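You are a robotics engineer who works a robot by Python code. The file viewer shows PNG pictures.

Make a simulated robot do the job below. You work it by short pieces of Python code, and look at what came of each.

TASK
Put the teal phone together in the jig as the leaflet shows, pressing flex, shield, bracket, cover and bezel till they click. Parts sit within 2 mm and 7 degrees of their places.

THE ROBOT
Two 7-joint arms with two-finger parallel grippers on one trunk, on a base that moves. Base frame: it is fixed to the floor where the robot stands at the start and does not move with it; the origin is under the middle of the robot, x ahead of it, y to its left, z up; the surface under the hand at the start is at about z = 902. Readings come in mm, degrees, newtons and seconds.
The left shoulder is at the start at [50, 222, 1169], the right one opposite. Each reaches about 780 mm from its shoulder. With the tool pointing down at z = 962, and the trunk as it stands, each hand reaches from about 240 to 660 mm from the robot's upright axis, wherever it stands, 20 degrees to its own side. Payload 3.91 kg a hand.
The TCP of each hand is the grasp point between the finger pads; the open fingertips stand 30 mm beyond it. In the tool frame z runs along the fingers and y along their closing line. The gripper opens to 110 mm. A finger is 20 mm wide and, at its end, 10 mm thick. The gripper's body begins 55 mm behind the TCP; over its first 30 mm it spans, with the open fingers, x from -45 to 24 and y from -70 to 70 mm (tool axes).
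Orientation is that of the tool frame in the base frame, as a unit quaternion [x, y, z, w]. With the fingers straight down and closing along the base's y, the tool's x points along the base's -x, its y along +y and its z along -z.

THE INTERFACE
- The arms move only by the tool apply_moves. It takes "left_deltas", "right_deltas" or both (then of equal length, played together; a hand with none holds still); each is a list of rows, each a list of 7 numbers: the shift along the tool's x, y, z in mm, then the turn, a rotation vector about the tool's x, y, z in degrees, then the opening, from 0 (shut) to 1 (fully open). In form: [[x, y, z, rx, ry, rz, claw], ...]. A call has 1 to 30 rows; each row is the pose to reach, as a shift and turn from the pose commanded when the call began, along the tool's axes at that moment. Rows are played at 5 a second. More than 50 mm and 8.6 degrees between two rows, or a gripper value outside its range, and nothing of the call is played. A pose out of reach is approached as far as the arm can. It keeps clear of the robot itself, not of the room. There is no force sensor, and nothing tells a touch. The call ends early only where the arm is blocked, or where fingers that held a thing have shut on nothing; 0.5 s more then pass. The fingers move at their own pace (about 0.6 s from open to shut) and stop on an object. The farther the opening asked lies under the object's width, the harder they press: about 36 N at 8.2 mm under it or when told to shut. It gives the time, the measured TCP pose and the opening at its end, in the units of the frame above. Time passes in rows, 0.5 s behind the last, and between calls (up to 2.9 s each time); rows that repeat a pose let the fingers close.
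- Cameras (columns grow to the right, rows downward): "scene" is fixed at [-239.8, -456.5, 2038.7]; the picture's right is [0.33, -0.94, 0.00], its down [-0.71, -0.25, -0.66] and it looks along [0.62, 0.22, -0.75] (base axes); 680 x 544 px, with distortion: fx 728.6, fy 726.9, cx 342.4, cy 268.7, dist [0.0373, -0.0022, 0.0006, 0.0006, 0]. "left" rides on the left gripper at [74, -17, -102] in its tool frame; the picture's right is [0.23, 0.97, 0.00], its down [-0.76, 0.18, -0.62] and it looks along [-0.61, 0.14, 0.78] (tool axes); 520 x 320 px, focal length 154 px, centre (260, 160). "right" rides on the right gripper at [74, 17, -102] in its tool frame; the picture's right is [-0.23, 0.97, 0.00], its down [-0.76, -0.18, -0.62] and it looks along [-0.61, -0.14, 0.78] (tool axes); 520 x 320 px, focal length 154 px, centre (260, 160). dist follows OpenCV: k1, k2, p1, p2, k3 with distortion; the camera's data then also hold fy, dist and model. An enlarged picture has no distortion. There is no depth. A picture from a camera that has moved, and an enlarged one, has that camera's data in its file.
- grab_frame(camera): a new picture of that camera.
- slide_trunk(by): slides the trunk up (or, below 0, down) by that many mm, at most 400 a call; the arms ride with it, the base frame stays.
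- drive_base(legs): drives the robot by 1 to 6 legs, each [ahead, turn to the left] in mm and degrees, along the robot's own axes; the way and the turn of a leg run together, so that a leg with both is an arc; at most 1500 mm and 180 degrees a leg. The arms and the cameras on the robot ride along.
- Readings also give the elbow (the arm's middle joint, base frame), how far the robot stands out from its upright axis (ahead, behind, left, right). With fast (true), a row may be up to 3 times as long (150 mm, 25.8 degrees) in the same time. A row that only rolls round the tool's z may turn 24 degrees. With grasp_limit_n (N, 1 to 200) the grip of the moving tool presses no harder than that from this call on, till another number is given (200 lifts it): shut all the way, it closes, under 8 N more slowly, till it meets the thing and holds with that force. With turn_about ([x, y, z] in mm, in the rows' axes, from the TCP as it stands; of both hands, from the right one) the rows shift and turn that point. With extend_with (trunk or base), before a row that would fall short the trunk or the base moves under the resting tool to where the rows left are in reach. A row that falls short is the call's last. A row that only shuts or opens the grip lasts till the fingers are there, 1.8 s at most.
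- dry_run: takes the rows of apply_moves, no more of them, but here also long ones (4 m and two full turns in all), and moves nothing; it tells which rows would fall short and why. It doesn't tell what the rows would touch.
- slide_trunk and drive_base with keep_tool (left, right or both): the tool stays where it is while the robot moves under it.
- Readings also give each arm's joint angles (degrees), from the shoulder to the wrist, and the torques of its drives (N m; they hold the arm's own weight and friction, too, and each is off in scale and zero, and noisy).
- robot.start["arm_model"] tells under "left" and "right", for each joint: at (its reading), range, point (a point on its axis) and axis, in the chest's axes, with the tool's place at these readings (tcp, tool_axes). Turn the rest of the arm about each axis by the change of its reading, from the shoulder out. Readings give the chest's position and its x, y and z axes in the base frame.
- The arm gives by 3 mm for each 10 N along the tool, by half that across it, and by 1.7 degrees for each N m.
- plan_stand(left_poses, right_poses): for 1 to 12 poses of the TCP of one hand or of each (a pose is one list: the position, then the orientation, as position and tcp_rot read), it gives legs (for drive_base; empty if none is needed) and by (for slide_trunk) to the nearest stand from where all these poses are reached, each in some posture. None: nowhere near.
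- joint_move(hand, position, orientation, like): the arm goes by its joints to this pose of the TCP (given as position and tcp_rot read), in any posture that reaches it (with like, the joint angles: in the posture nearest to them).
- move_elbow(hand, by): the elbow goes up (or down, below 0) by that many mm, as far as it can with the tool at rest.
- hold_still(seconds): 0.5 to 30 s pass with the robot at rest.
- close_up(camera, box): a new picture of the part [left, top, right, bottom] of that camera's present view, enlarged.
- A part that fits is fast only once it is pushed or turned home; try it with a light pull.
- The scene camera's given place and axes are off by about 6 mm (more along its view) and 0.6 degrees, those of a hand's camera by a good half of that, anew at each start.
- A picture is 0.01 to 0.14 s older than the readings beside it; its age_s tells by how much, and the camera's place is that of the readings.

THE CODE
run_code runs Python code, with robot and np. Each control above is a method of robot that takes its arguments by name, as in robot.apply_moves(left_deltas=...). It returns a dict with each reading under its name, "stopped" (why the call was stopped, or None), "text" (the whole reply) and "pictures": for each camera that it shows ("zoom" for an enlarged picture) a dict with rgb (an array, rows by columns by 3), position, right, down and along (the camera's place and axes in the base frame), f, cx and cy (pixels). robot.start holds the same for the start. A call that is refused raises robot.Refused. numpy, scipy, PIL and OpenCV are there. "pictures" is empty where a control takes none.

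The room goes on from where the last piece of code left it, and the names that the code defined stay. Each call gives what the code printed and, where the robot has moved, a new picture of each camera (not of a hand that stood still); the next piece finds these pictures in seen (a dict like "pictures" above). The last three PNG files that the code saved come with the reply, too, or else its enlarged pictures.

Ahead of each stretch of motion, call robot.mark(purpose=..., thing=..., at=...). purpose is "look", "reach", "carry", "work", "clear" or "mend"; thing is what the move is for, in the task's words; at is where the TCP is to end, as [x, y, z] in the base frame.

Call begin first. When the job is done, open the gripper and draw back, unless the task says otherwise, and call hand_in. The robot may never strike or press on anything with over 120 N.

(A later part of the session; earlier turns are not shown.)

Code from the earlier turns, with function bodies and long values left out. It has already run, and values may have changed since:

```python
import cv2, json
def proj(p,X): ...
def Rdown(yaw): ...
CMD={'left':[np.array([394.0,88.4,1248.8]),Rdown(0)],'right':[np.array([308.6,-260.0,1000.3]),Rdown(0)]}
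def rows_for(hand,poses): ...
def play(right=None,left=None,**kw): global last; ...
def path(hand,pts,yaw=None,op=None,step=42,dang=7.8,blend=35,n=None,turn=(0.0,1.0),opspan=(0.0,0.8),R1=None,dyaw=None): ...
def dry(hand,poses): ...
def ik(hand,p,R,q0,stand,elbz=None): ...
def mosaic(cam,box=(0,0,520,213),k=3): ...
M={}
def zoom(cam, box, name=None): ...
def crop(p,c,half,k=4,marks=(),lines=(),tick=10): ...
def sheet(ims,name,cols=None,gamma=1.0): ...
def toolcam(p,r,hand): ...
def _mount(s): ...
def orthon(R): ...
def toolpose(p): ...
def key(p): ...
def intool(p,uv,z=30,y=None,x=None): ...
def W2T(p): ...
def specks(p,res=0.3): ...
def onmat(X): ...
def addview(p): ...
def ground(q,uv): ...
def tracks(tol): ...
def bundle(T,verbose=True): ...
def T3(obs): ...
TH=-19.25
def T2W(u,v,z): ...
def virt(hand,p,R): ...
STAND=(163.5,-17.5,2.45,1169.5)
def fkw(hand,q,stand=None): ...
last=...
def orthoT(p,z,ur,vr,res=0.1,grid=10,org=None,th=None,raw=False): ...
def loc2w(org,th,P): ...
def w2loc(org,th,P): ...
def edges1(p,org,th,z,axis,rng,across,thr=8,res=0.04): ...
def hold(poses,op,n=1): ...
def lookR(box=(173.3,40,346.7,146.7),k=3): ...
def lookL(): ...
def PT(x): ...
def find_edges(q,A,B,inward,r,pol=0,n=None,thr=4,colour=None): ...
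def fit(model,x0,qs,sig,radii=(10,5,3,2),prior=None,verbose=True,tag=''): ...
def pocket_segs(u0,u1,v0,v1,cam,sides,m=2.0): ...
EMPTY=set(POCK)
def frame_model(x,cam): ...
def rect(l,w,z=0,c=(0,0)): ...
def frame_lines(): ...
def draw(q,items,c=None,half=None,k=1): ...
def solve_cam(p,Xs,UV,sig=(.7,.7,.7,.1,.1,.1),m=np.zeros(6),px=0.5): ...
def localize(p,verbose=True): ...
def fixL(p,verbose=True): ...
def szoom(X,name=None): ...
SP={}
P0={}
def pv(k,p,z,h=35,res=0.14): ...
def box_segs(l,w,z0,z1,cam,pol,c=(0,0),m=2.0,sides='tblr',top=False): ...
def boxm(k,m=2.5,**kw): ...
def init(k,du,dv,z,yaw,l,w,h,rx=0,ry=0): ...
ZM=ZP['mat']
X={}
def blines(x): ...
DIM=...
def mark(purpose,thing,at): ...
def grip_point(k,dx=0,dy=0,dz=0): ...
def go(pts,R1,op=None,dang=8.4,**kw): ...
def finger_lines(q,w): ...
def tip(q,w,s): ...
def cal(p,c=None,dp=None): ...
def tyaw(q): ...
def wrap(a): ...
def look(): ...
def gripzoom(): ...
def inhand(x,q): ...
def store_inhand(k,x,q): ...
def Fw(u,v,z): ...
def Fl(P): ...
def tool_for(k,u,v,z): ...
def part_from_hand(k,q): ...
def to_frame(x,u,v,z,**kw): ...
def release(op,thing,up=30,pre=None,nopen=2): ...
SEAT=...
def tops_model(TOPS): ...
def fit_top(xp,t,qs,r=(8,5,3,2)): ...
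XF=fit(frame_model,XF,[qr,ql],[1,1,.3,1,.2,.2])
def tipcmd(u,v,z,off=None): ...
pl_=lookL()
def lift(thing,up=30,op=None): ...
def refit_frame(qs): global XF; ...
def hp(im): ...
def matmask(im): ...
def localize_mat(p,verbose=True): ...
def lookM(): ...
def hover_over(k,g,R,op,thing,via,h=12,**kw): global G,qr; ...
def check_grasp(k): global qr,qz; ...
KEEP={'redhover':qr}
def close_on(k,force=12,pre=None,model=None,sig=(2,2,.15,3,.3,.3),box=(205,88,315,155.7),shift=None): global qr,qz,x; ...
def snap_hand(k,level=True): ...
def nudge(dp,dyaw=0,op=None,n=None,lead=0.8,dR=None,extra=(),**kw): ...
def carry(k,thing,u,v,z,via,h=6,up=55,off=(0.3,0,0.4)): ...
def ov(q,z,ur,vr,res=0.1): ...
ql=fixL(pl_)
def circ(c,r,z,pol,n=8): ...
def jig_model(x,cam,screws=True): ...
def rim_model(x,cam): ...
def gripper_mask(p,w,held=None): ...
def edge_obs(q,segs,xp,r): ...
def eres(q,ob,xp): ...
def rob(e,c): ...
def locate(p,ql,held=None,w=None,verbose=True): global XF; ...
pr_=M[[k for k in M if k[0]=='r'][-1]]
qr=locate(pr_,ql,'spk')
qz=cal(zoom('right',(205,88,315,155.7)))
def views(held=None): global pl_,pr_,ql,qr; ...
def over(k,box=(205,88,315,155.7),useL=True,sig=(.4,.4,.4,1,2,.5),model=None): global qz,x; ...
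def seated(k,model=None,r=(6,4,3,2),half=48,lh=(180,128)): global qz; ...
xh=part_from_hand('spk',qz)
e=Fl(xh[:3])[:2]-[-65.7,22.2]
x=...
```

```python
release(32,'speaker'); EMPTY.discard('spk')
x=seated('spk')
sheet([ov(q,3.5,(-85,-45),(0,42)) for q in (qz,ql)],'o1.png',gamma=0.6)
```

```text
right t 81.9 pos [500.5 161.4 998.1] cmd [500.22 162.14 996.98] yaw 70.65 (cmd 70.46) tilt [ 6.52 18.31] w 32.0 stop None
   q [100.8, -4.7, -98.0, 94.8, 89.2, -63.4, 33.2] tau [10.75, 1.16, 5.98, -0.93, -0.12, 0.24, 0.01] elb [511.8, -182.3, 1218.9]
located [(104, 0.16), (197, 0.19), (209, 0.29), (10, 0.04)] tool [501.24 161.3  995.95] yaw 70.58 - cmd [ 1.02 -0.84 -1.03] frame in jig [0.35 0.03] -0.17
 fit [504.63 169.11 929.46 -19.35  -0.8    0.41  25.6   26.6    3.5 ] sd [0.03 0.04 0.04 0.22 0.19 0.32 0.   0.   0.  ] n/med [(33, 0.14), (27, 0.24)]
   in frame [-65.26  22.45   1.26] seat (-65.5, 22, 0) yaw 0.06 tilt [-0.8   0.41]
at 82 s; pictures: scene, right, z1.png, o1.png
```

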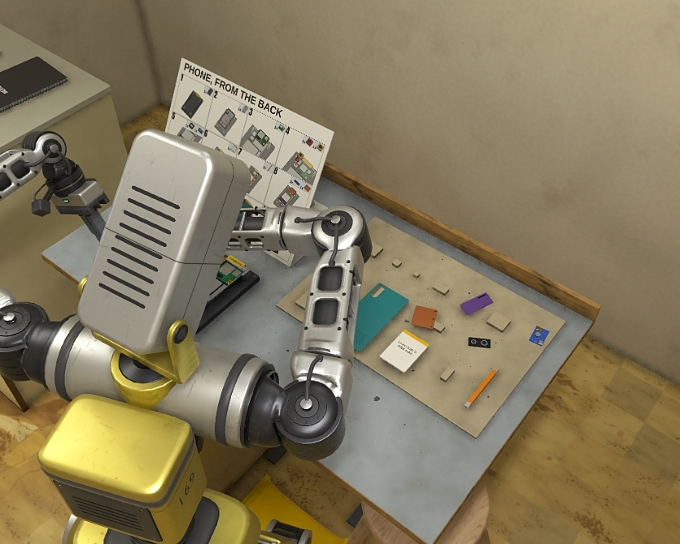

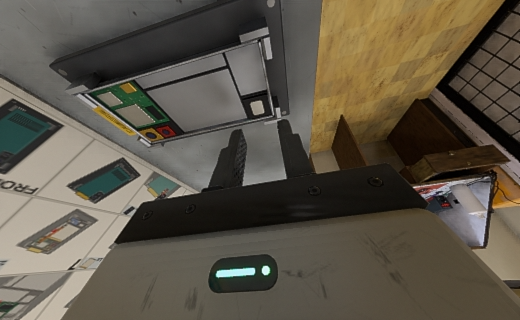

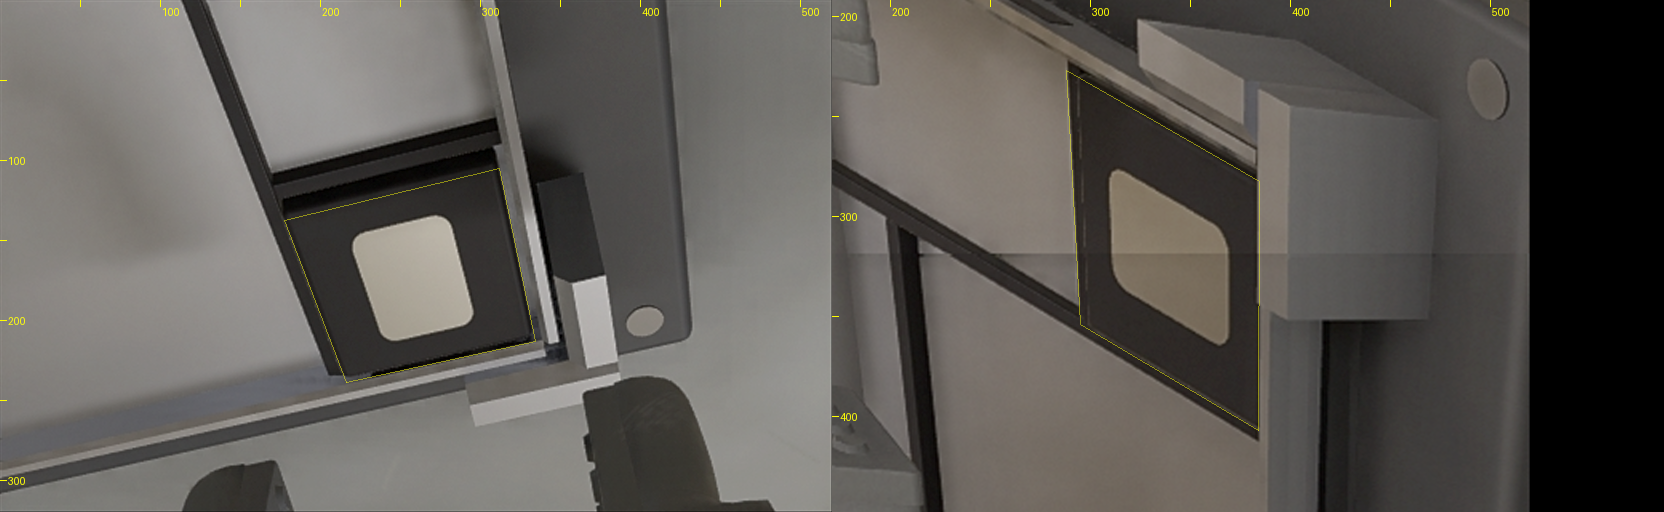

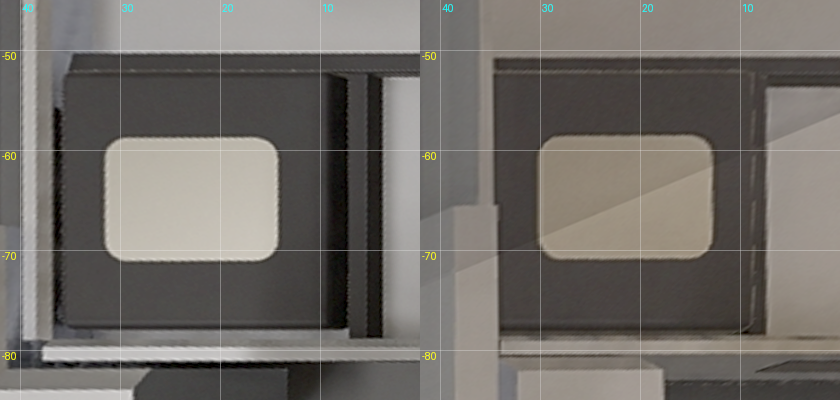

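```python
X['blue'][2]=ZM; X['blue'][6:]=DIM['blue']
g=grip_point('blue',0,3,0.3)+[0,0,30]
for yw in (90,0):
    pr=path('right',[T2W(500,120,1010),g+[0,0,50],g+[0,0,10],g],R1=Rdown(X['blue'][3]+yw),op=36,turn=(0,0.9),blend=45,dang=8.4); print(len(pr)); dry('right',pr)
xb=X['blue']
sheet([orthoT(p,ZM+2.5,(-16,16),(-24,24),0.08,10,xb,xb[3]) for p in (SP['blue'],M['r3'])],'o1.png')
for sw in (-30,0,30,60): print(sw,ik('right',g,Rdown(X['blue'][3]+90),np.array([92,60,-100,50,90,-85,-165.]),STAND,sw)[:2])
```

```text
21
every row is in reach
21
every row is in reach
-30 (array([  84.44,   62.42,  -89.83,   57.08,   89.9 ,  -84.28, -170.  ]), np.float64(6.663043117247689))
0 (array([  84.64,   62.42,  -90.17,   57.08,   90.07,  -84.19, -170.  ]), np.float64(6.663041852133994))
30 (array([  84.83,   62.42,  -90.5 ,   57.08,   90.23,  -84.1 , -170.  ]), np.float64(6.663758837376829))
60 (array([  85.03,   62.42,  -90.84,   57.09,   90.4 ,  -84.01, -170.  ]), np.float64(6.665201110881034))
at 82 s; pictures: scene, o1.png
```

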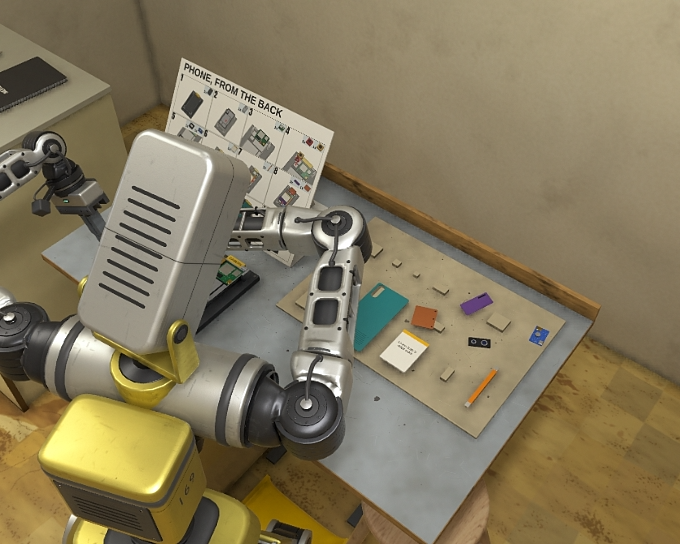

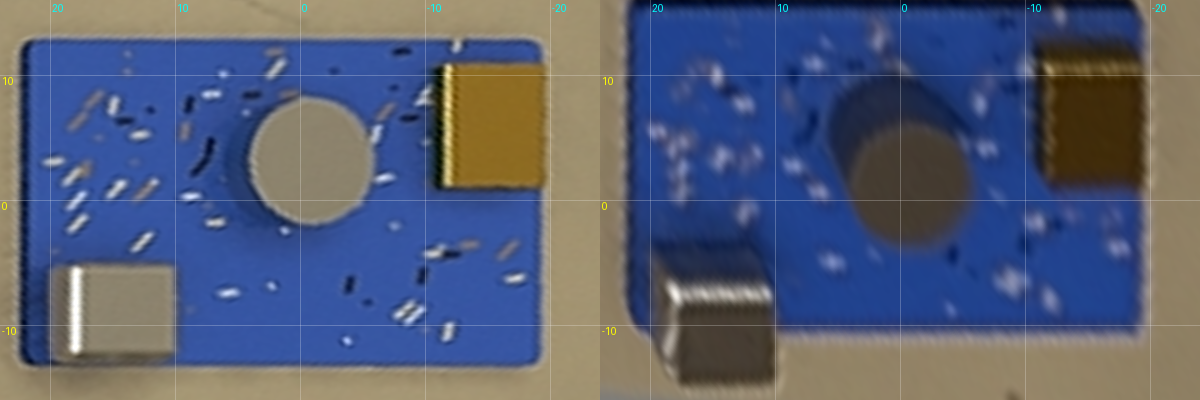

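```python
g=grip_point('blue',8.8,0,0.0)+[0,0,30]
d,dy=hover_over('blue',g,Rdown(X['blue'][3]),50,'sub-board',[T2W(500,120,1010)],h=9)
KEEP['bluehover']=qr
x=fit(boxm('blue'),X['blue'],[qz,cal(SP['blue']),cal(M['r3'])],[1,1,0,1,0,0,.3,.3,.5],(5,3,2))
```

```text
right t 86.5 pos [ 683.3 -516.7  944.9] cmd [ 682.16 -516.9   946.17] yaw 77.50 (cmd 77.80) tilt [-0.13  0.34] w 48.8 stop None
   q [95.3, 59.3, -107.7, 54.2, 100.2, -81.2, -81.5] tau [11.08, -0.48, 4.49, -0.44, -0.12, 0.08, 0.01] elb [399.7, -479.7, 1179.6]
on mat 17 px 0.08 tool [ 684.44 -516.84  944.3 ] yaw 77.56 tilt [-0.26  0.25] - cmd [ 2.27  0.06 -1.87]
   off grasp [1.97 0.36 7.13] in tool [-0.8  -1.81 -7.14] rot [-0.25 -0.26  0.25]
 fit [ 680.75 -525.81  907.17   77.76    0.      0.     26.07   40.8     1.02] sd [0.06 0.04 0.   0.19 0.   0.   0.07 0.12 0.08] n/med [(50, 0.08), (46, 0.23)]
at 86 s; pictures: scene, right, z1.png
```

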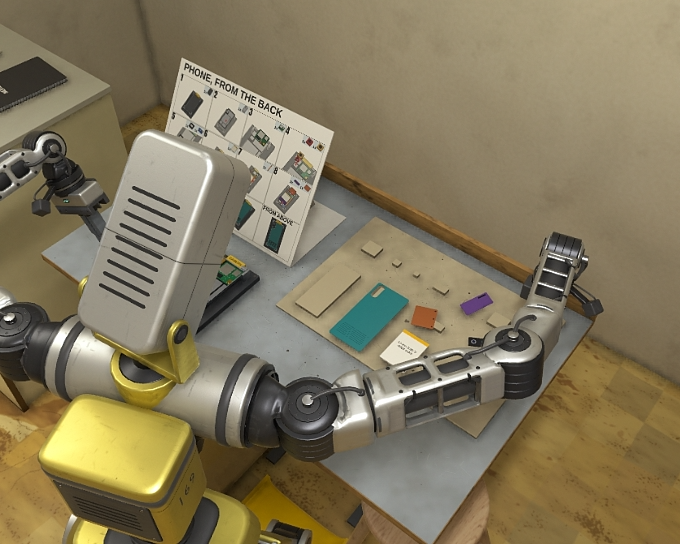

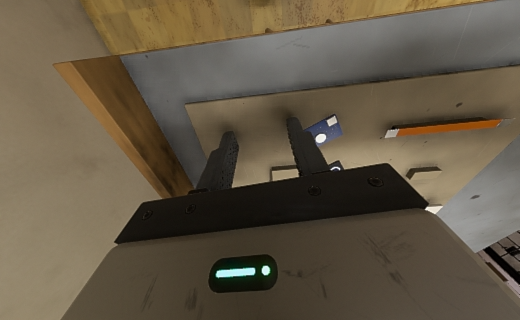

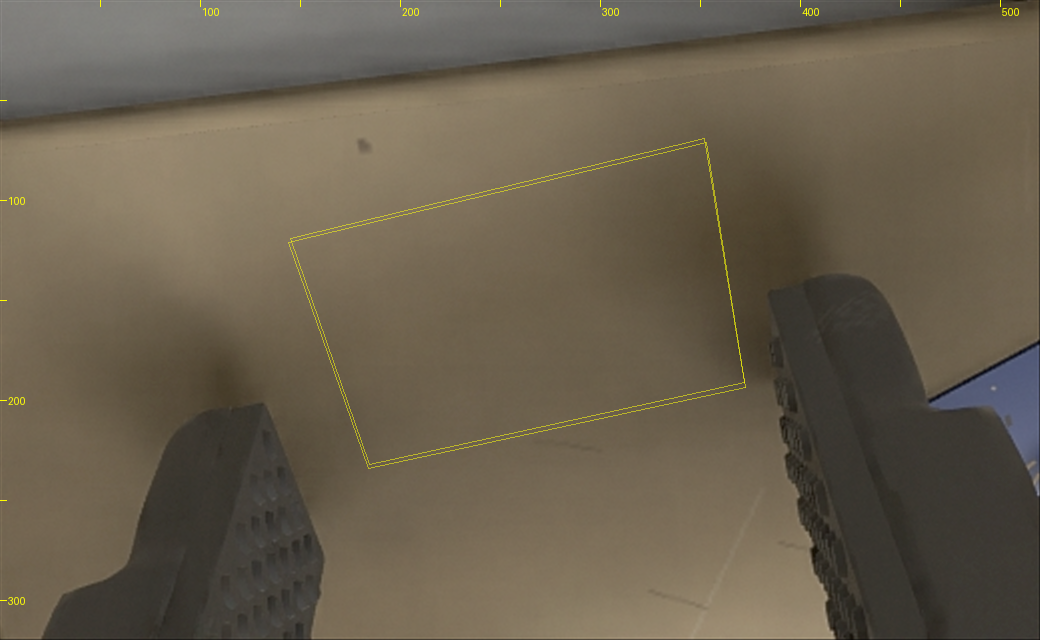

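```python
pz=zoom('right',[275,95,370,153.5]); qz=cal(pz)
sheet([orthoT(pz,ZM+1,(720,830),(-300,-220),0.12),orthoT(M[[k for k in M if k[0]=='r'][-1]],ZM+1,(560,890),(-310,-60),0.36,50)],'o1.png')
a=zoom('scene',[270,200,570,430],'z2.png')
```

```text
at 86 s; pictures: o1.png, z2.png
```

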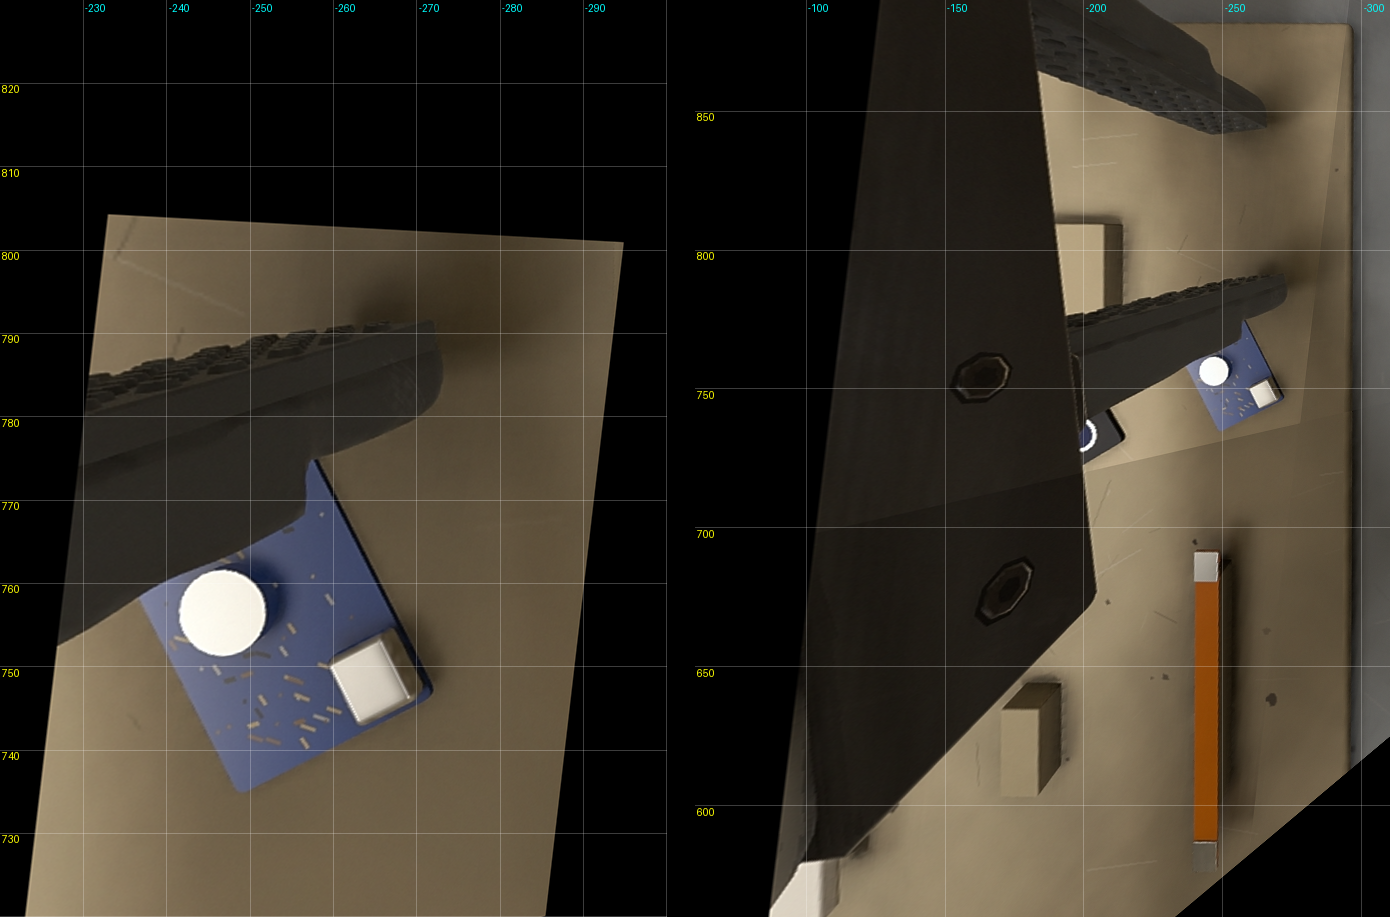

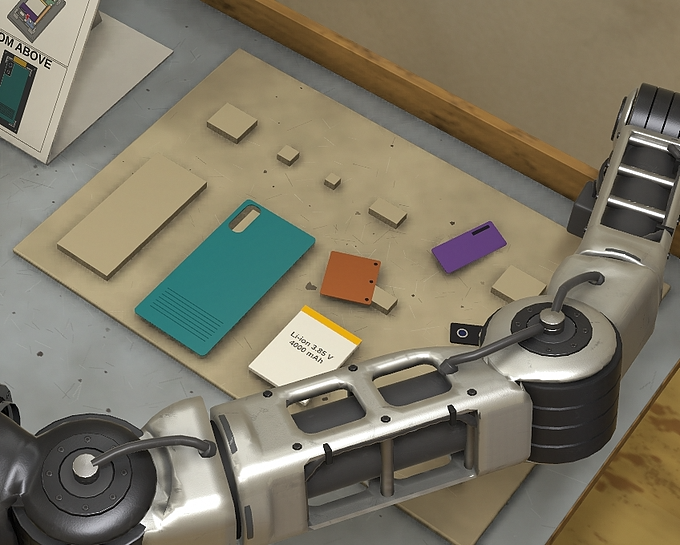

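```python
pz['mask']=gripper_mask(pz,48.8); qz=cal(pz)
X['blue']=fit(boxm('blue'),[*T2W(759,-251,ZM),TH+117,0,0,*DIM['blue']],[qz],[2,2,0,3,0,0,0,0,0])
g=grip_point('blue',8.8,0,0.0)+[0,0,30]; R=Rdown(X['blue'][3]); G=(g,R); p=CMD['right'][0]
mark('reach','sub-board',g)
go([p+[-3,3,18],g+[0,0,27],g+[-1.2,0,10]],R,op=50,blend=20,step=25)
d,dy=check_grasp('blue')
```

```text
fit [ 633.62 -487.    907.17   97.87    0.      0.     26.     41.      1.  ] sd [0.03 0.04 0.   0.22 0.   0.   0.   0.   0.  ] n/med [(31, 0.14)]
right t 88.1 pos [ 631.6 -477.6  948.3] cmd [ 631.21 -478.28  947.17] yaw 97.87 (cmd 97.87) tilt [0. 0.] w 48.8 stop None
   q [100.9, 70.9, -110.3, 79.9, 95.2, -80.8, -87.5] tau [8.94, -2.53, 5.35, -0.19, -0.11, -0.11, 0.08] elb [347.8, -506.4, 1185.1]
on mat 20 px 0.11 tool [ 633.56 -478.53  948.55] yaw 97.85 tilt [ 0.12 -0.01] - cmd [ 2.34 -0.25  1.39]
   off grasp [ 1.14 -0.25 11.39] in tool [  0.41  -1.12 -11.38] rot [0.01 0.12 0.02]
at 88 s; pictures: scene, right, z1.png
```

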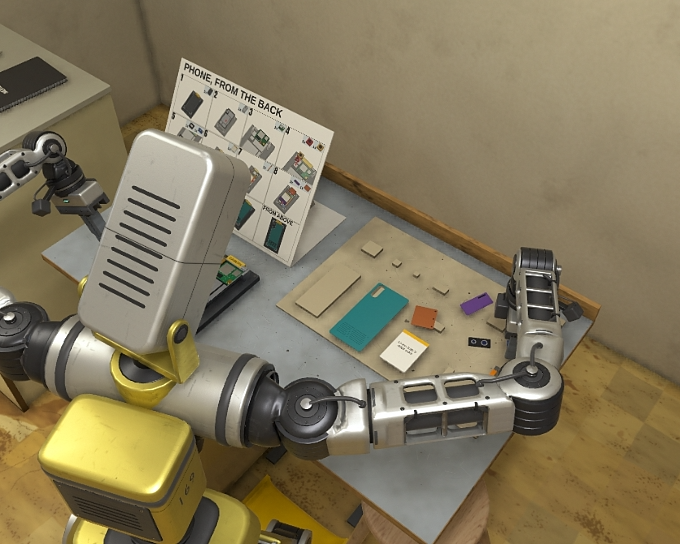

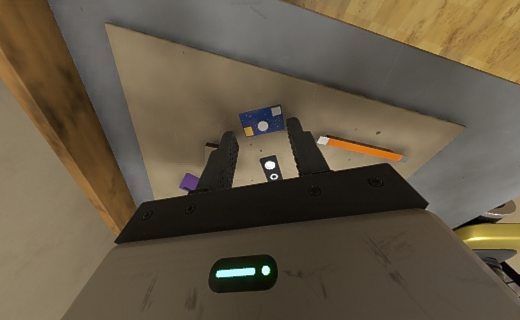

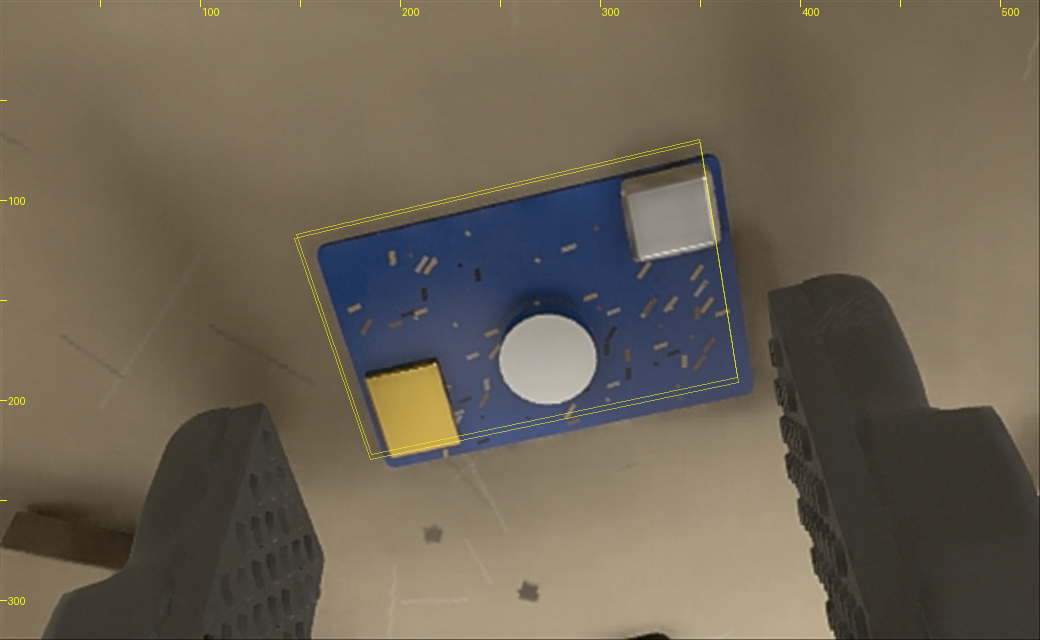

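```python
print(qz['position'],qr['position'],[t[3] for t in qr['tiles']])
def lookM():
    for _ in range(3):
        p=mosaic('right',(0,0,519.9,213),3); z=zoom('right',[205,88,315,155.7])
        if len(set(t[3] for t in p['tiles']))==1 and key(z)==key(p): break
    M['r%d'%len(M)]=p; return localize_mat(p)
d,dy=check_grasp('blue')
x=fit(boxm('blue'),X['blue'],[qz],[2,2,0,3,0,0,0,0,0])
```

```text
[ 627.27 -551.17 1050.15] [ 627.27 -551.17 1050.15] [(np.float64(626.5), np.float64(-552.7), np.float64(1050.9)), (np.float64(626.5), np.float64(-552.7), np.float64(1050.9)), (np.float64(626.5), np.float64(-552.7), np.float64(1050.9)), (np.float64(626.5), np.float64(-552.7), np.float64(1050.9)), (np.float64(626.5), np.float64(-552.7), np.float64(1050.9)), (np.float64(626.5), np.float64(-552.7), np.float64(1050.9))]
on mat 21 px 0.12 tool [ 633.54 -478.56  948.56] yaw 97.84 tilt [ 0.12 -0.01] - cmd [ 2.33 -0.28  1.39]
   off grasp [ 1.13 -0.28 11.39] in tool [  0.43  -1.1  -11.39] rot [0.01 0.12 0.03]
 fit [ 631.9  -485.62  907.17   97.99    0.      0.     26.     41.      1.  ] sd [0.03 0.03 0.   0.14 0.   0.   0.   0.   0.  ] n/med [(54, 0.17)]
at 88 s; pictures: z1.png
```

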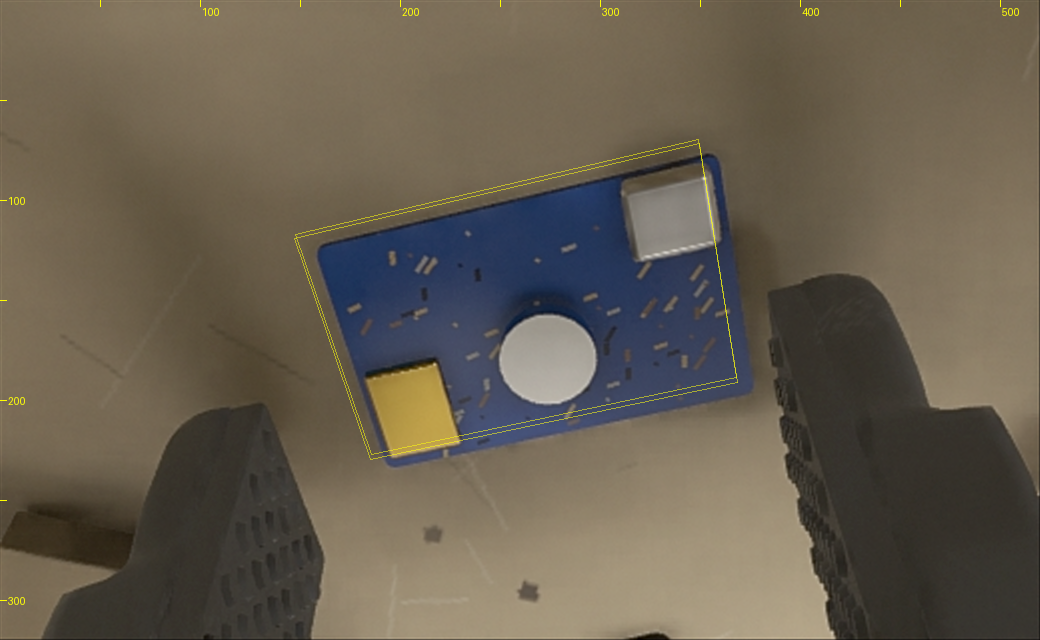

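```python
X['blue']=x; g=grip_point('blue',8.8,0,0.0)+[0,0,30]; G=(g,Rdown(X['blue'][3])); KEEP['bluehover2']=(qr,qz)
d=g-qr['tp']; mark('reach','sub-board',g)
nudge(d*[0.8,0.8,1]+[0,0,-0.3],wrap(X['blue'][3]-tyaw(qr)),lead=0.6)
d,dy=check_grasp('blue')
x=fit(boxm('blue'),X['blue'],[qz],[2,2,0,3,0,0,0,0,0]); inhand(x,qz)
```

```text
right t 89.0 pos [ 630.  -476.5  938.5] cmd [ 628.92 -476.96  935.48] yaw 97.87 (cmd 98.03) tilt [0. 0.] w 48.8 stop None
   q [99.5, 71.1, -110.5, 80.6, 94.9, -79.2, -86.9] tau [7.18, -1.46, 4.72, -0.37, 0.06, 0.15, -0.04] elb [347.9, -506.3, 1180.0]
on mat 19 px 0.1 tool [ 630.58 -476.39  937.61] yaw 97.77 tilt [-0.03 -0.08] - cmd [1.66 0.56 2.14]
   off grasp [-0.1   0.51  0.44] in tool [-0.52  0.03 -0.45] rot [ 0.08 -0.02  0.22]
 fit [ 631.9  -485.61  907.17   98.02    0.      0.     26.     41.      1.  ] sd [0.03 0.03 0.   0.13 0.   0.   0.   0.   0.  ] n/med [(56, 0.17)]
   in hand: underside centre [ 9.27 -0.08  0.46] yaw 0.24 normal [0.08 0.04]
at 89 s; pictures: scene, right, z1.png
```

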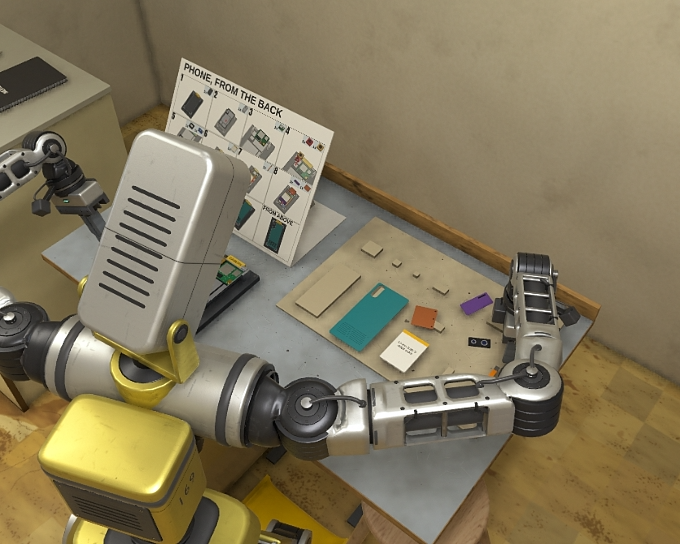

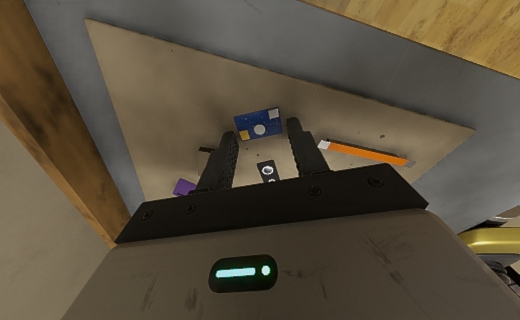

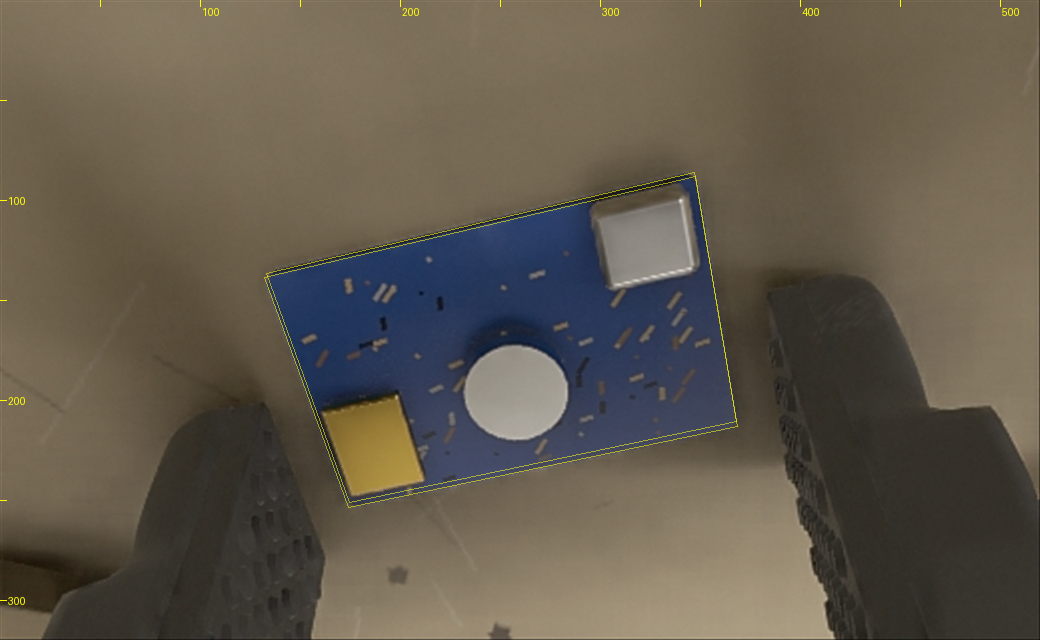

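```python
KEEP['bluedown']=qz
close_on('blue',force=15,sig=(1,1,.15,2,.5,1.5))
```

```text
right t 90.0 pos [ 629.6 -476.8  938.2] cmd [ 628.92 -476.96  935.48] yaw 97.87 (cmd 98.03) tilt [0. 0.] w 40.2 stop None
   q [99.5, 71.2, -110.4, 80.7, 94.9, -79.2, -86.9] tau [7.62, -1.67, 4.52, 0.1, 0.06, 0.23, 0.03] elb [347.1, -509.5, 1179.2]
on mat 14 px 0.1 tool [ 630.04 -476.32  937.58] yaw 97.82 tilt [ 0.04 -0.07] - cmd [1.12 0.64 2.1 ]
 fit [ 631.39 -486.01  907.2    97.77   -0.32    0.35   26.     41.      1.  ] sd [0.04 0.06 0.13 0.19 0.35 0.25 0.   0.   0.  ] n/med [(58, 0.1)]
   in hand: underside centre [ 9.75 -0.    0.39] yaw -0.05 normal [-0.27  0.29]
at 90 s; pictures: scene, right, z1.png
```

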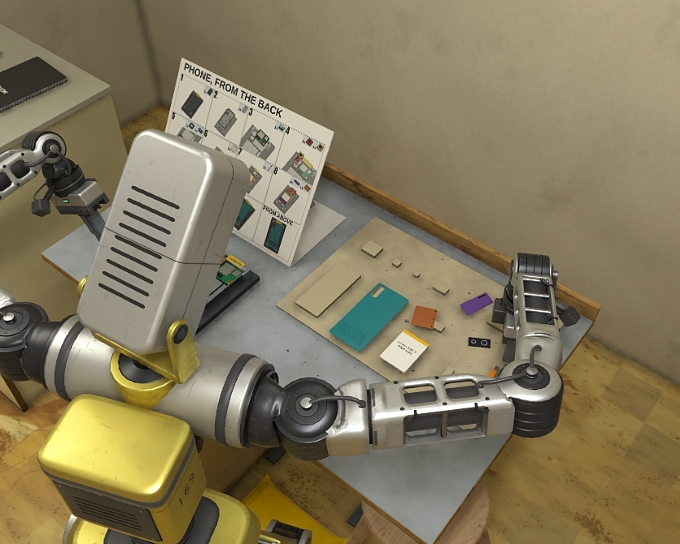

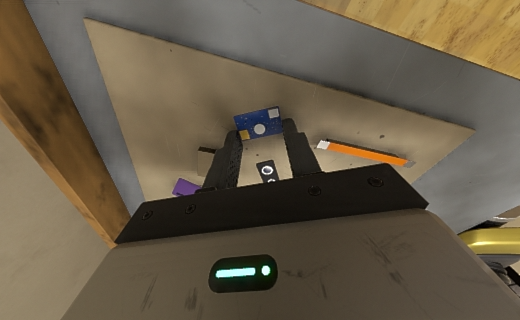

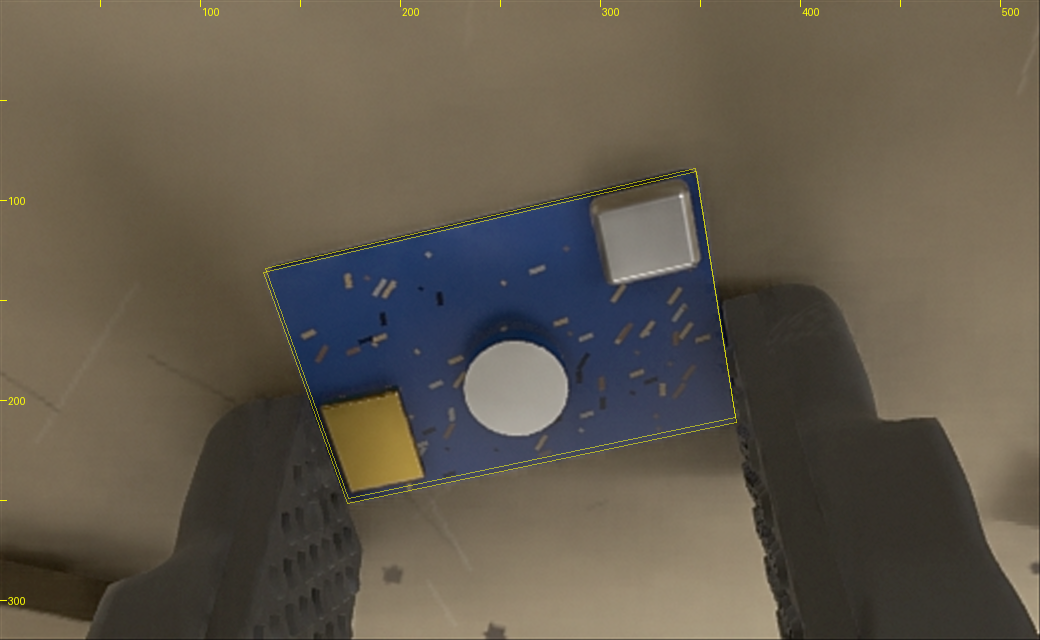

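```python
def lift_check(k,thing,tp,box=(205,88,315,155.7),model=None):
    p,R=CMD['right']; mark('carry',thing,tp)
    play(right=[(p+[0,0,dz],R,0) for dz in (3,9,16)])
    q=cal(zoom('right',box)); x=fit(model or boxm(k,1.5),part_from_hand(k,q),[q],[.5,.5,.3,1,1,3,0,0,0],(8,5,3,2)); inhand(x,q)
    return np.linalg.norm(x[:3]-part_from_hand(k,q)[:3])<1 and np.abs(x[4:6]-part_from_hand(k,q)[4:6]).max()<3 and last['right_gripper_width']>5
def carry(k,thing,u,v,z,via,h=5,up=55,off=(0.8,-0.2,0.2)):
    tp,Rt=tool_for(k,u,v,z); mark('carry',thing,tp); p=CMD['right'][0]; tp=tp-np.array(off)
    pr=path('right',[p+[0,0,up]]+via+[tp+[0,0,h+45],tp+[0,0,h+5]],R1=Rt,turn=(0.06,0.9),blend=45,dang=8.4)
    pr+=[(tp+[0,0,h+1.5],Rt,pr[-1][2]),(tp+[0,0,h],Rt,pr[-1][2])]
    t=robot.dry_run(right_deltas=rows_for('right',pr))['text']
    if 'short' in t: raise Exception(t)
    play(right=pr)
snap_hand('blue')
if lift_check('blue','sub-board',tool_for('blue',-65.7,-15.2,6.2)[0]):
    carry('blue','sub-board',-65.7,-15.2,6.2,[T2W(500,120,1005)],h=4,up=42)
    x=over('blue',sig=(.3,.3,.3,.5,.5,2))
```

```text
right t 91.0 pos [ 628.6 -476.3  953.8] cmd [ 628.92 -476.96  951.48] yaw 97.87 (cmd 98.03) tilt [ 0.09 -0.08] w 40.2 stop None
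   q [100.9, 71.6, -109.3, 81.1, 94.7, -81.6, -86.7] tau [9.0, -2.49, 5.57, -0.48, 0.0, -0.08, -0.02] elb [347.7, -509.2, 1183.7]
 fit [ 631.13 -484.65  921.72   97.92   -0.12    0.38   26.     41.      1.  ] sd [0.03 0.08 0.18 0.2  0.43 0.29 0.   0.   0.  ] n/med [(58, 0.08)]
   in hand: underside centre [ 9.74 -0.01  0.46] yaw 0.11 normal [-0.34  0.05]
right t 95.7 pos [500.  132.4 968.5] cmd [500.08 130.66 968.59] yaw -19.45 (cmd -19.41) tilt [0. 0.] w 40.2 stop None
   q [102.9, -11.5, -104.2, 83.8, 104.8, -75.2, 113.5] tau [10.48, 2.25, 5.17, -0.9, -0.07, 0.05, 0.07] elb [499.3, -149.8, 1226.7]
located [(75, 0.21), (74, 0.13), (168, 0.23), (22, 0.02)] tool [500.73 130.63 968.89] yaw -19.34 - cmd [ 0.65 -0.03  0.31] frame in jig [0.31 0.11] -0.15
   by hand [-65.83 -15.21  10.29] yaw 0.04 tips [-56.08 -15.25  10.69]
 fit [491.6  133.87 938.72 -19.23  -0.27   0.51  26.    41.     1.  ] sd [0.03 0.04 0.06 0.12 0.12 0.22 0.   0.   0.  ] n/med [(50, 0.16), (32, 0.34)]
   in hand: underside centre [9.73 0.09 0.16] yaw 0.11 normal [-0.59  0.16]
   in frame [-65.81 -15.17  10.52] yaw 0.15
at 96 s; pictures: scene, right, z1.png
```

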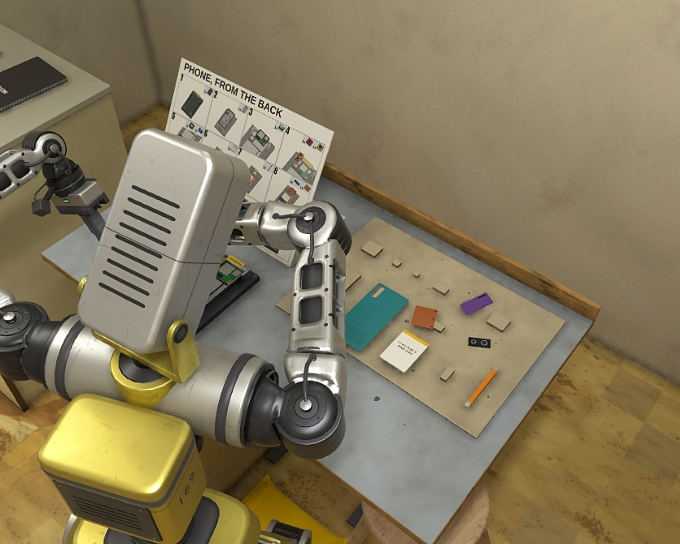

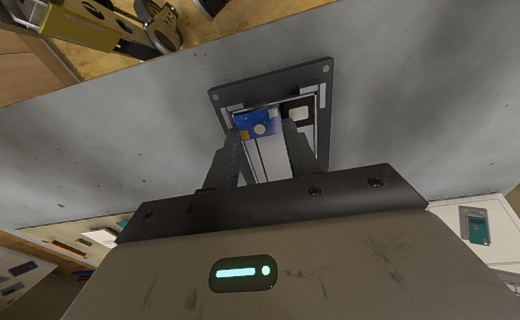

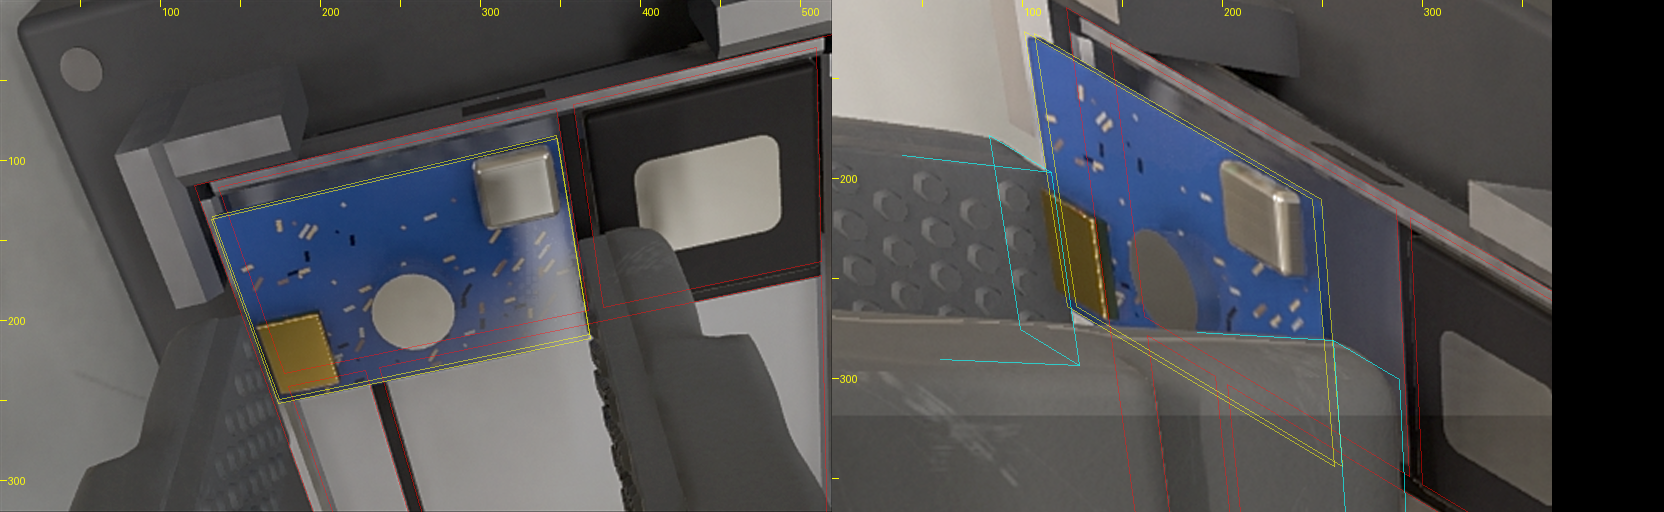

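```python
nudge(T2W(0,0,-3.8),n=3)
x=over('blue',sig=(.3,.3,.3,.5,.5,2)); xh=part_from_hand('blue',qz)
e=Fl(xh[:3])[:2]-[-65.7,-15.2]; tz=Fl(qz['tp'])[2]-30; print(e,tz)
if np.abs(e).max()<0.42 and tz>6.15:
    release(47,'sub-board'); EMPTY.discard('blue')
    x=seated('blue')
```

```text
right t 96.5 pos [499.1 130.4 966.6] cmd [500.08 130.66 964.79] yaw -19.34 (cmd -19.41) tilt [0. 0.] w 40.2 stop None
   q [102.5, -11.5, -104.4, 83.8, 104.5, -75.0, 113.6] tau [10.69, 2.12, 5.28, -0.93, -0.04, 0.05, 0.04] elb [503.2, -146.2, 1227.0]
located [(73, 0.26), (71, 0.11), (159, 0.23), (22, 0.02)] tool [500.65 130.64 965.77] yaw -19.33 - cmd [ 0.57 -0.01  0.98] frame in jig [0.3  0.13] -0.13
   by hand [-65.9  -15.23   7.17] yaw 0.04 tips [-56.15 -15.27   7.57]
 fit [491.61 133.81 935.45 -19.33  -0.47   0.85  26.    41.     1.  ] sd [0.03 0.05 0.06 0.15 0.13 0.23 0.   0.   0.  ] n/med [(48, 0.19), (32, 0.41)]
   in hand: underside centre [9.62 0.05 0.31] yaw 0.01 normal [-0.93  0.36]
   in frame [-65.77 -15.23   7.25] yaw 0.05
[-0.2  -0.03] 7.568122929643096
right t 98.2 pos [499.4 132.3 996.4] cmd [500.08 130.66 994.79] yaw -19.34 (cmd -19.41) tilt [0. 0.] w 47.3 stop None
   q [105.0, -10.9, -101.2, 83.7, 106.5, -78.1, 113.1] tau [10.78, 1.73, 5.27, -1.59, 0.04, -0.03, 0.03] elb [500.1, -151.4, 1240.0]
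located [(75, 0.21), (117, 0.14), (178, 0.21), (34, 0.04)] tool [500.23 130.79 995.31] yaw -19.33 - cmd [0.15 0.14 0.52] frame in jig [0.32 0.1 ] -0.12
 fit [492.33 133.35 928.54 -19.07   0.96   0.86  26.    41.     1.  ] sd [0.03 0.05 0.06 0.14 0.14 0.2  0.   0.   0.  ] n/med [(38, 0.13), (52, 0.28)]
   in frame [-64.97 -15.37   0.34] seat (-65.5, -15, 0) yaw 0.29 tilt [0.96 0.86]
at 98 s; pictures: scene, right, z1.png
```

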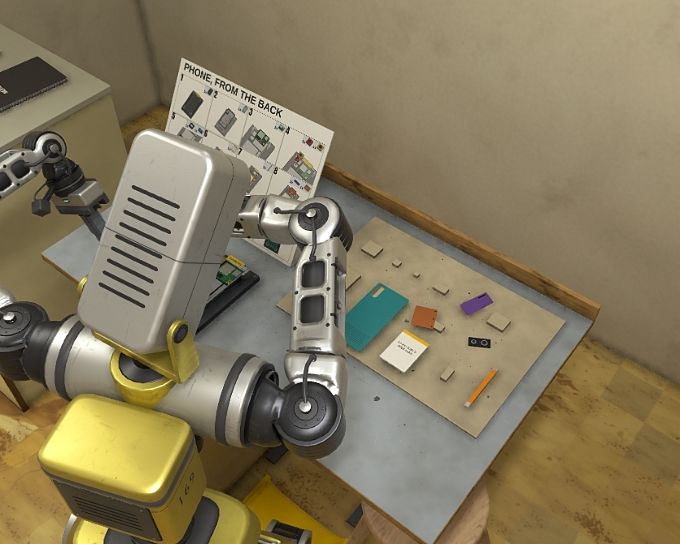

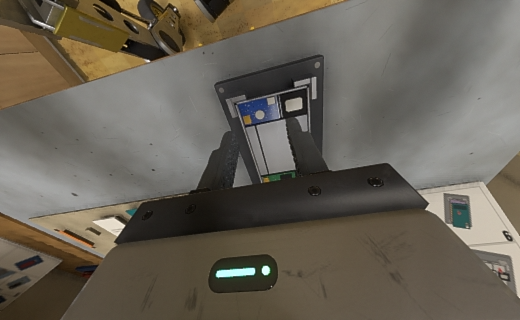

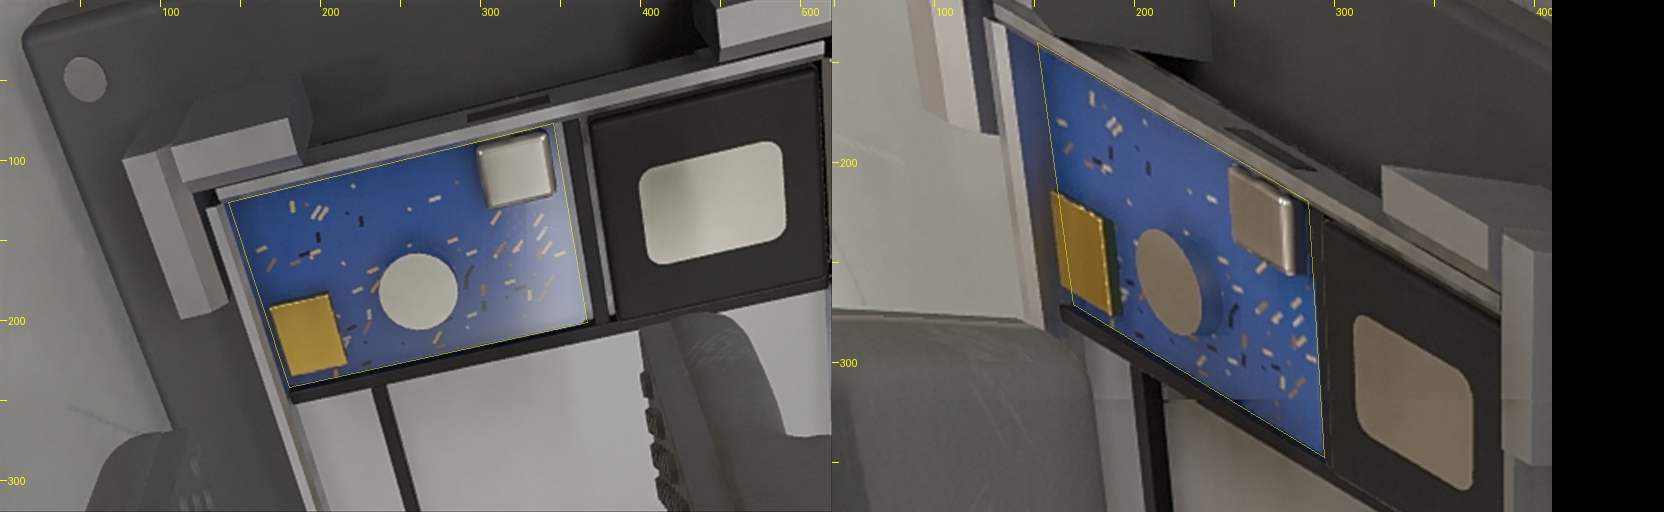

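```python
def heights(qa,qb,pts,z0,half=2.5,rng=2.0):
    out=[]
    for u,v in pts:
        sc=[]; zs=np.arange(z0-rng,z0+rng,0.05)
        for z in zs:
            a,b=[orthoT(q,XF[2]+z,(u-half,u+half-1e-6),(v-half,v+half-1e-6),0.1,0,XF,XF[3],raw=True).astype(np.float32)[...,0] for q in (qa,qb)]
            a,b=[cv2.GaussianBlur(i,(0,0),1.5)-cv2.GaussianBlur(i,(0,0),10) for i in (a,b)]
            sc.append(np.corrcoef(a.ravel(),b.ravel())[0,1])
        out.append((u,v,round(float(zs[np.argmax(sc)]),2),round(float(max(sc)),2)))
    return out
print(heights(qz,ql,[(-73,-25),(-70,-30),(-72,-20),(-57,1),(-63,1),(-56,-7)],1.0))
sheet([ov(q,1.0,(-85,-45),(-42,12)) for q in (qz,ql)],'o1.png',gamma=0.8)
def battm(x,cam,top=False):
    return box_segs(x[6],x[7],0,x[8],cam,1,m=9,sides='blr',top=top)+box_segs(x[6],x[7],0,x[8],cam,(0.5,0.2,-0.9),m=3,sides='t',top=top)
def battfar(x,cam):
    s=('b' if cam[0]>-x[6]/2 else '')+('l' if cam[1]<x[7]/2 else '')+('r' if cam[1]>-x[7]/2 else '')
    return box_segs(x[6],x[7],0,x[8],cam,1,m=9,sides=s,top=True)+box_segs(x[6],x[7],0,x[8],cam,(0.5,0.2,-0.9),m=3,sides='t',top=True)
SP['batt']=szoom(P0['batt'])
X['batt']=fit(battfar,[*(X['batt'][:2]+T2W(3.7,0,0)[:2]),915.1,-19.5,0,0,81,58,4.2],[cal(SP['batt']),cal(M['r3']),cal(M['r2h']),cal(M['l2'])],[3,3,0,2,0,0,2,2,1],(12,6,3,2))
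xb=X['batt']; sheet([draw(q,[(xb,blines(xb),(255,0,0,150))],xb[:3],(h,h),300/h) for q,h in ((cal(SP['batt']),200),(cal(M['r3']),240),(cal(M['l2']),150))],'o2.png')
```

```text
[(-73, -25, 1.0, 0.99), (-70, -30, 1.0, 0.98), (-72, -20, 1.05, 0.9), (-57, 1, 0.9, 0.85), (-63, 1, 0.95, 0.96), (-56, -7, 0.95, 0.89)]
 fit [ 551.96 -293.48  915.1   -19.49    0.      0.     80.62   57.42    4.66] sd [0.02 0.03 0.   0.06 0.   0.   0.05 0.07 0.04] n/med [(48, 0.09), (67, 0.44), (48, 0.1), (48, 0.08)]
at 98 s; pictures: o1.png, o2.png
```

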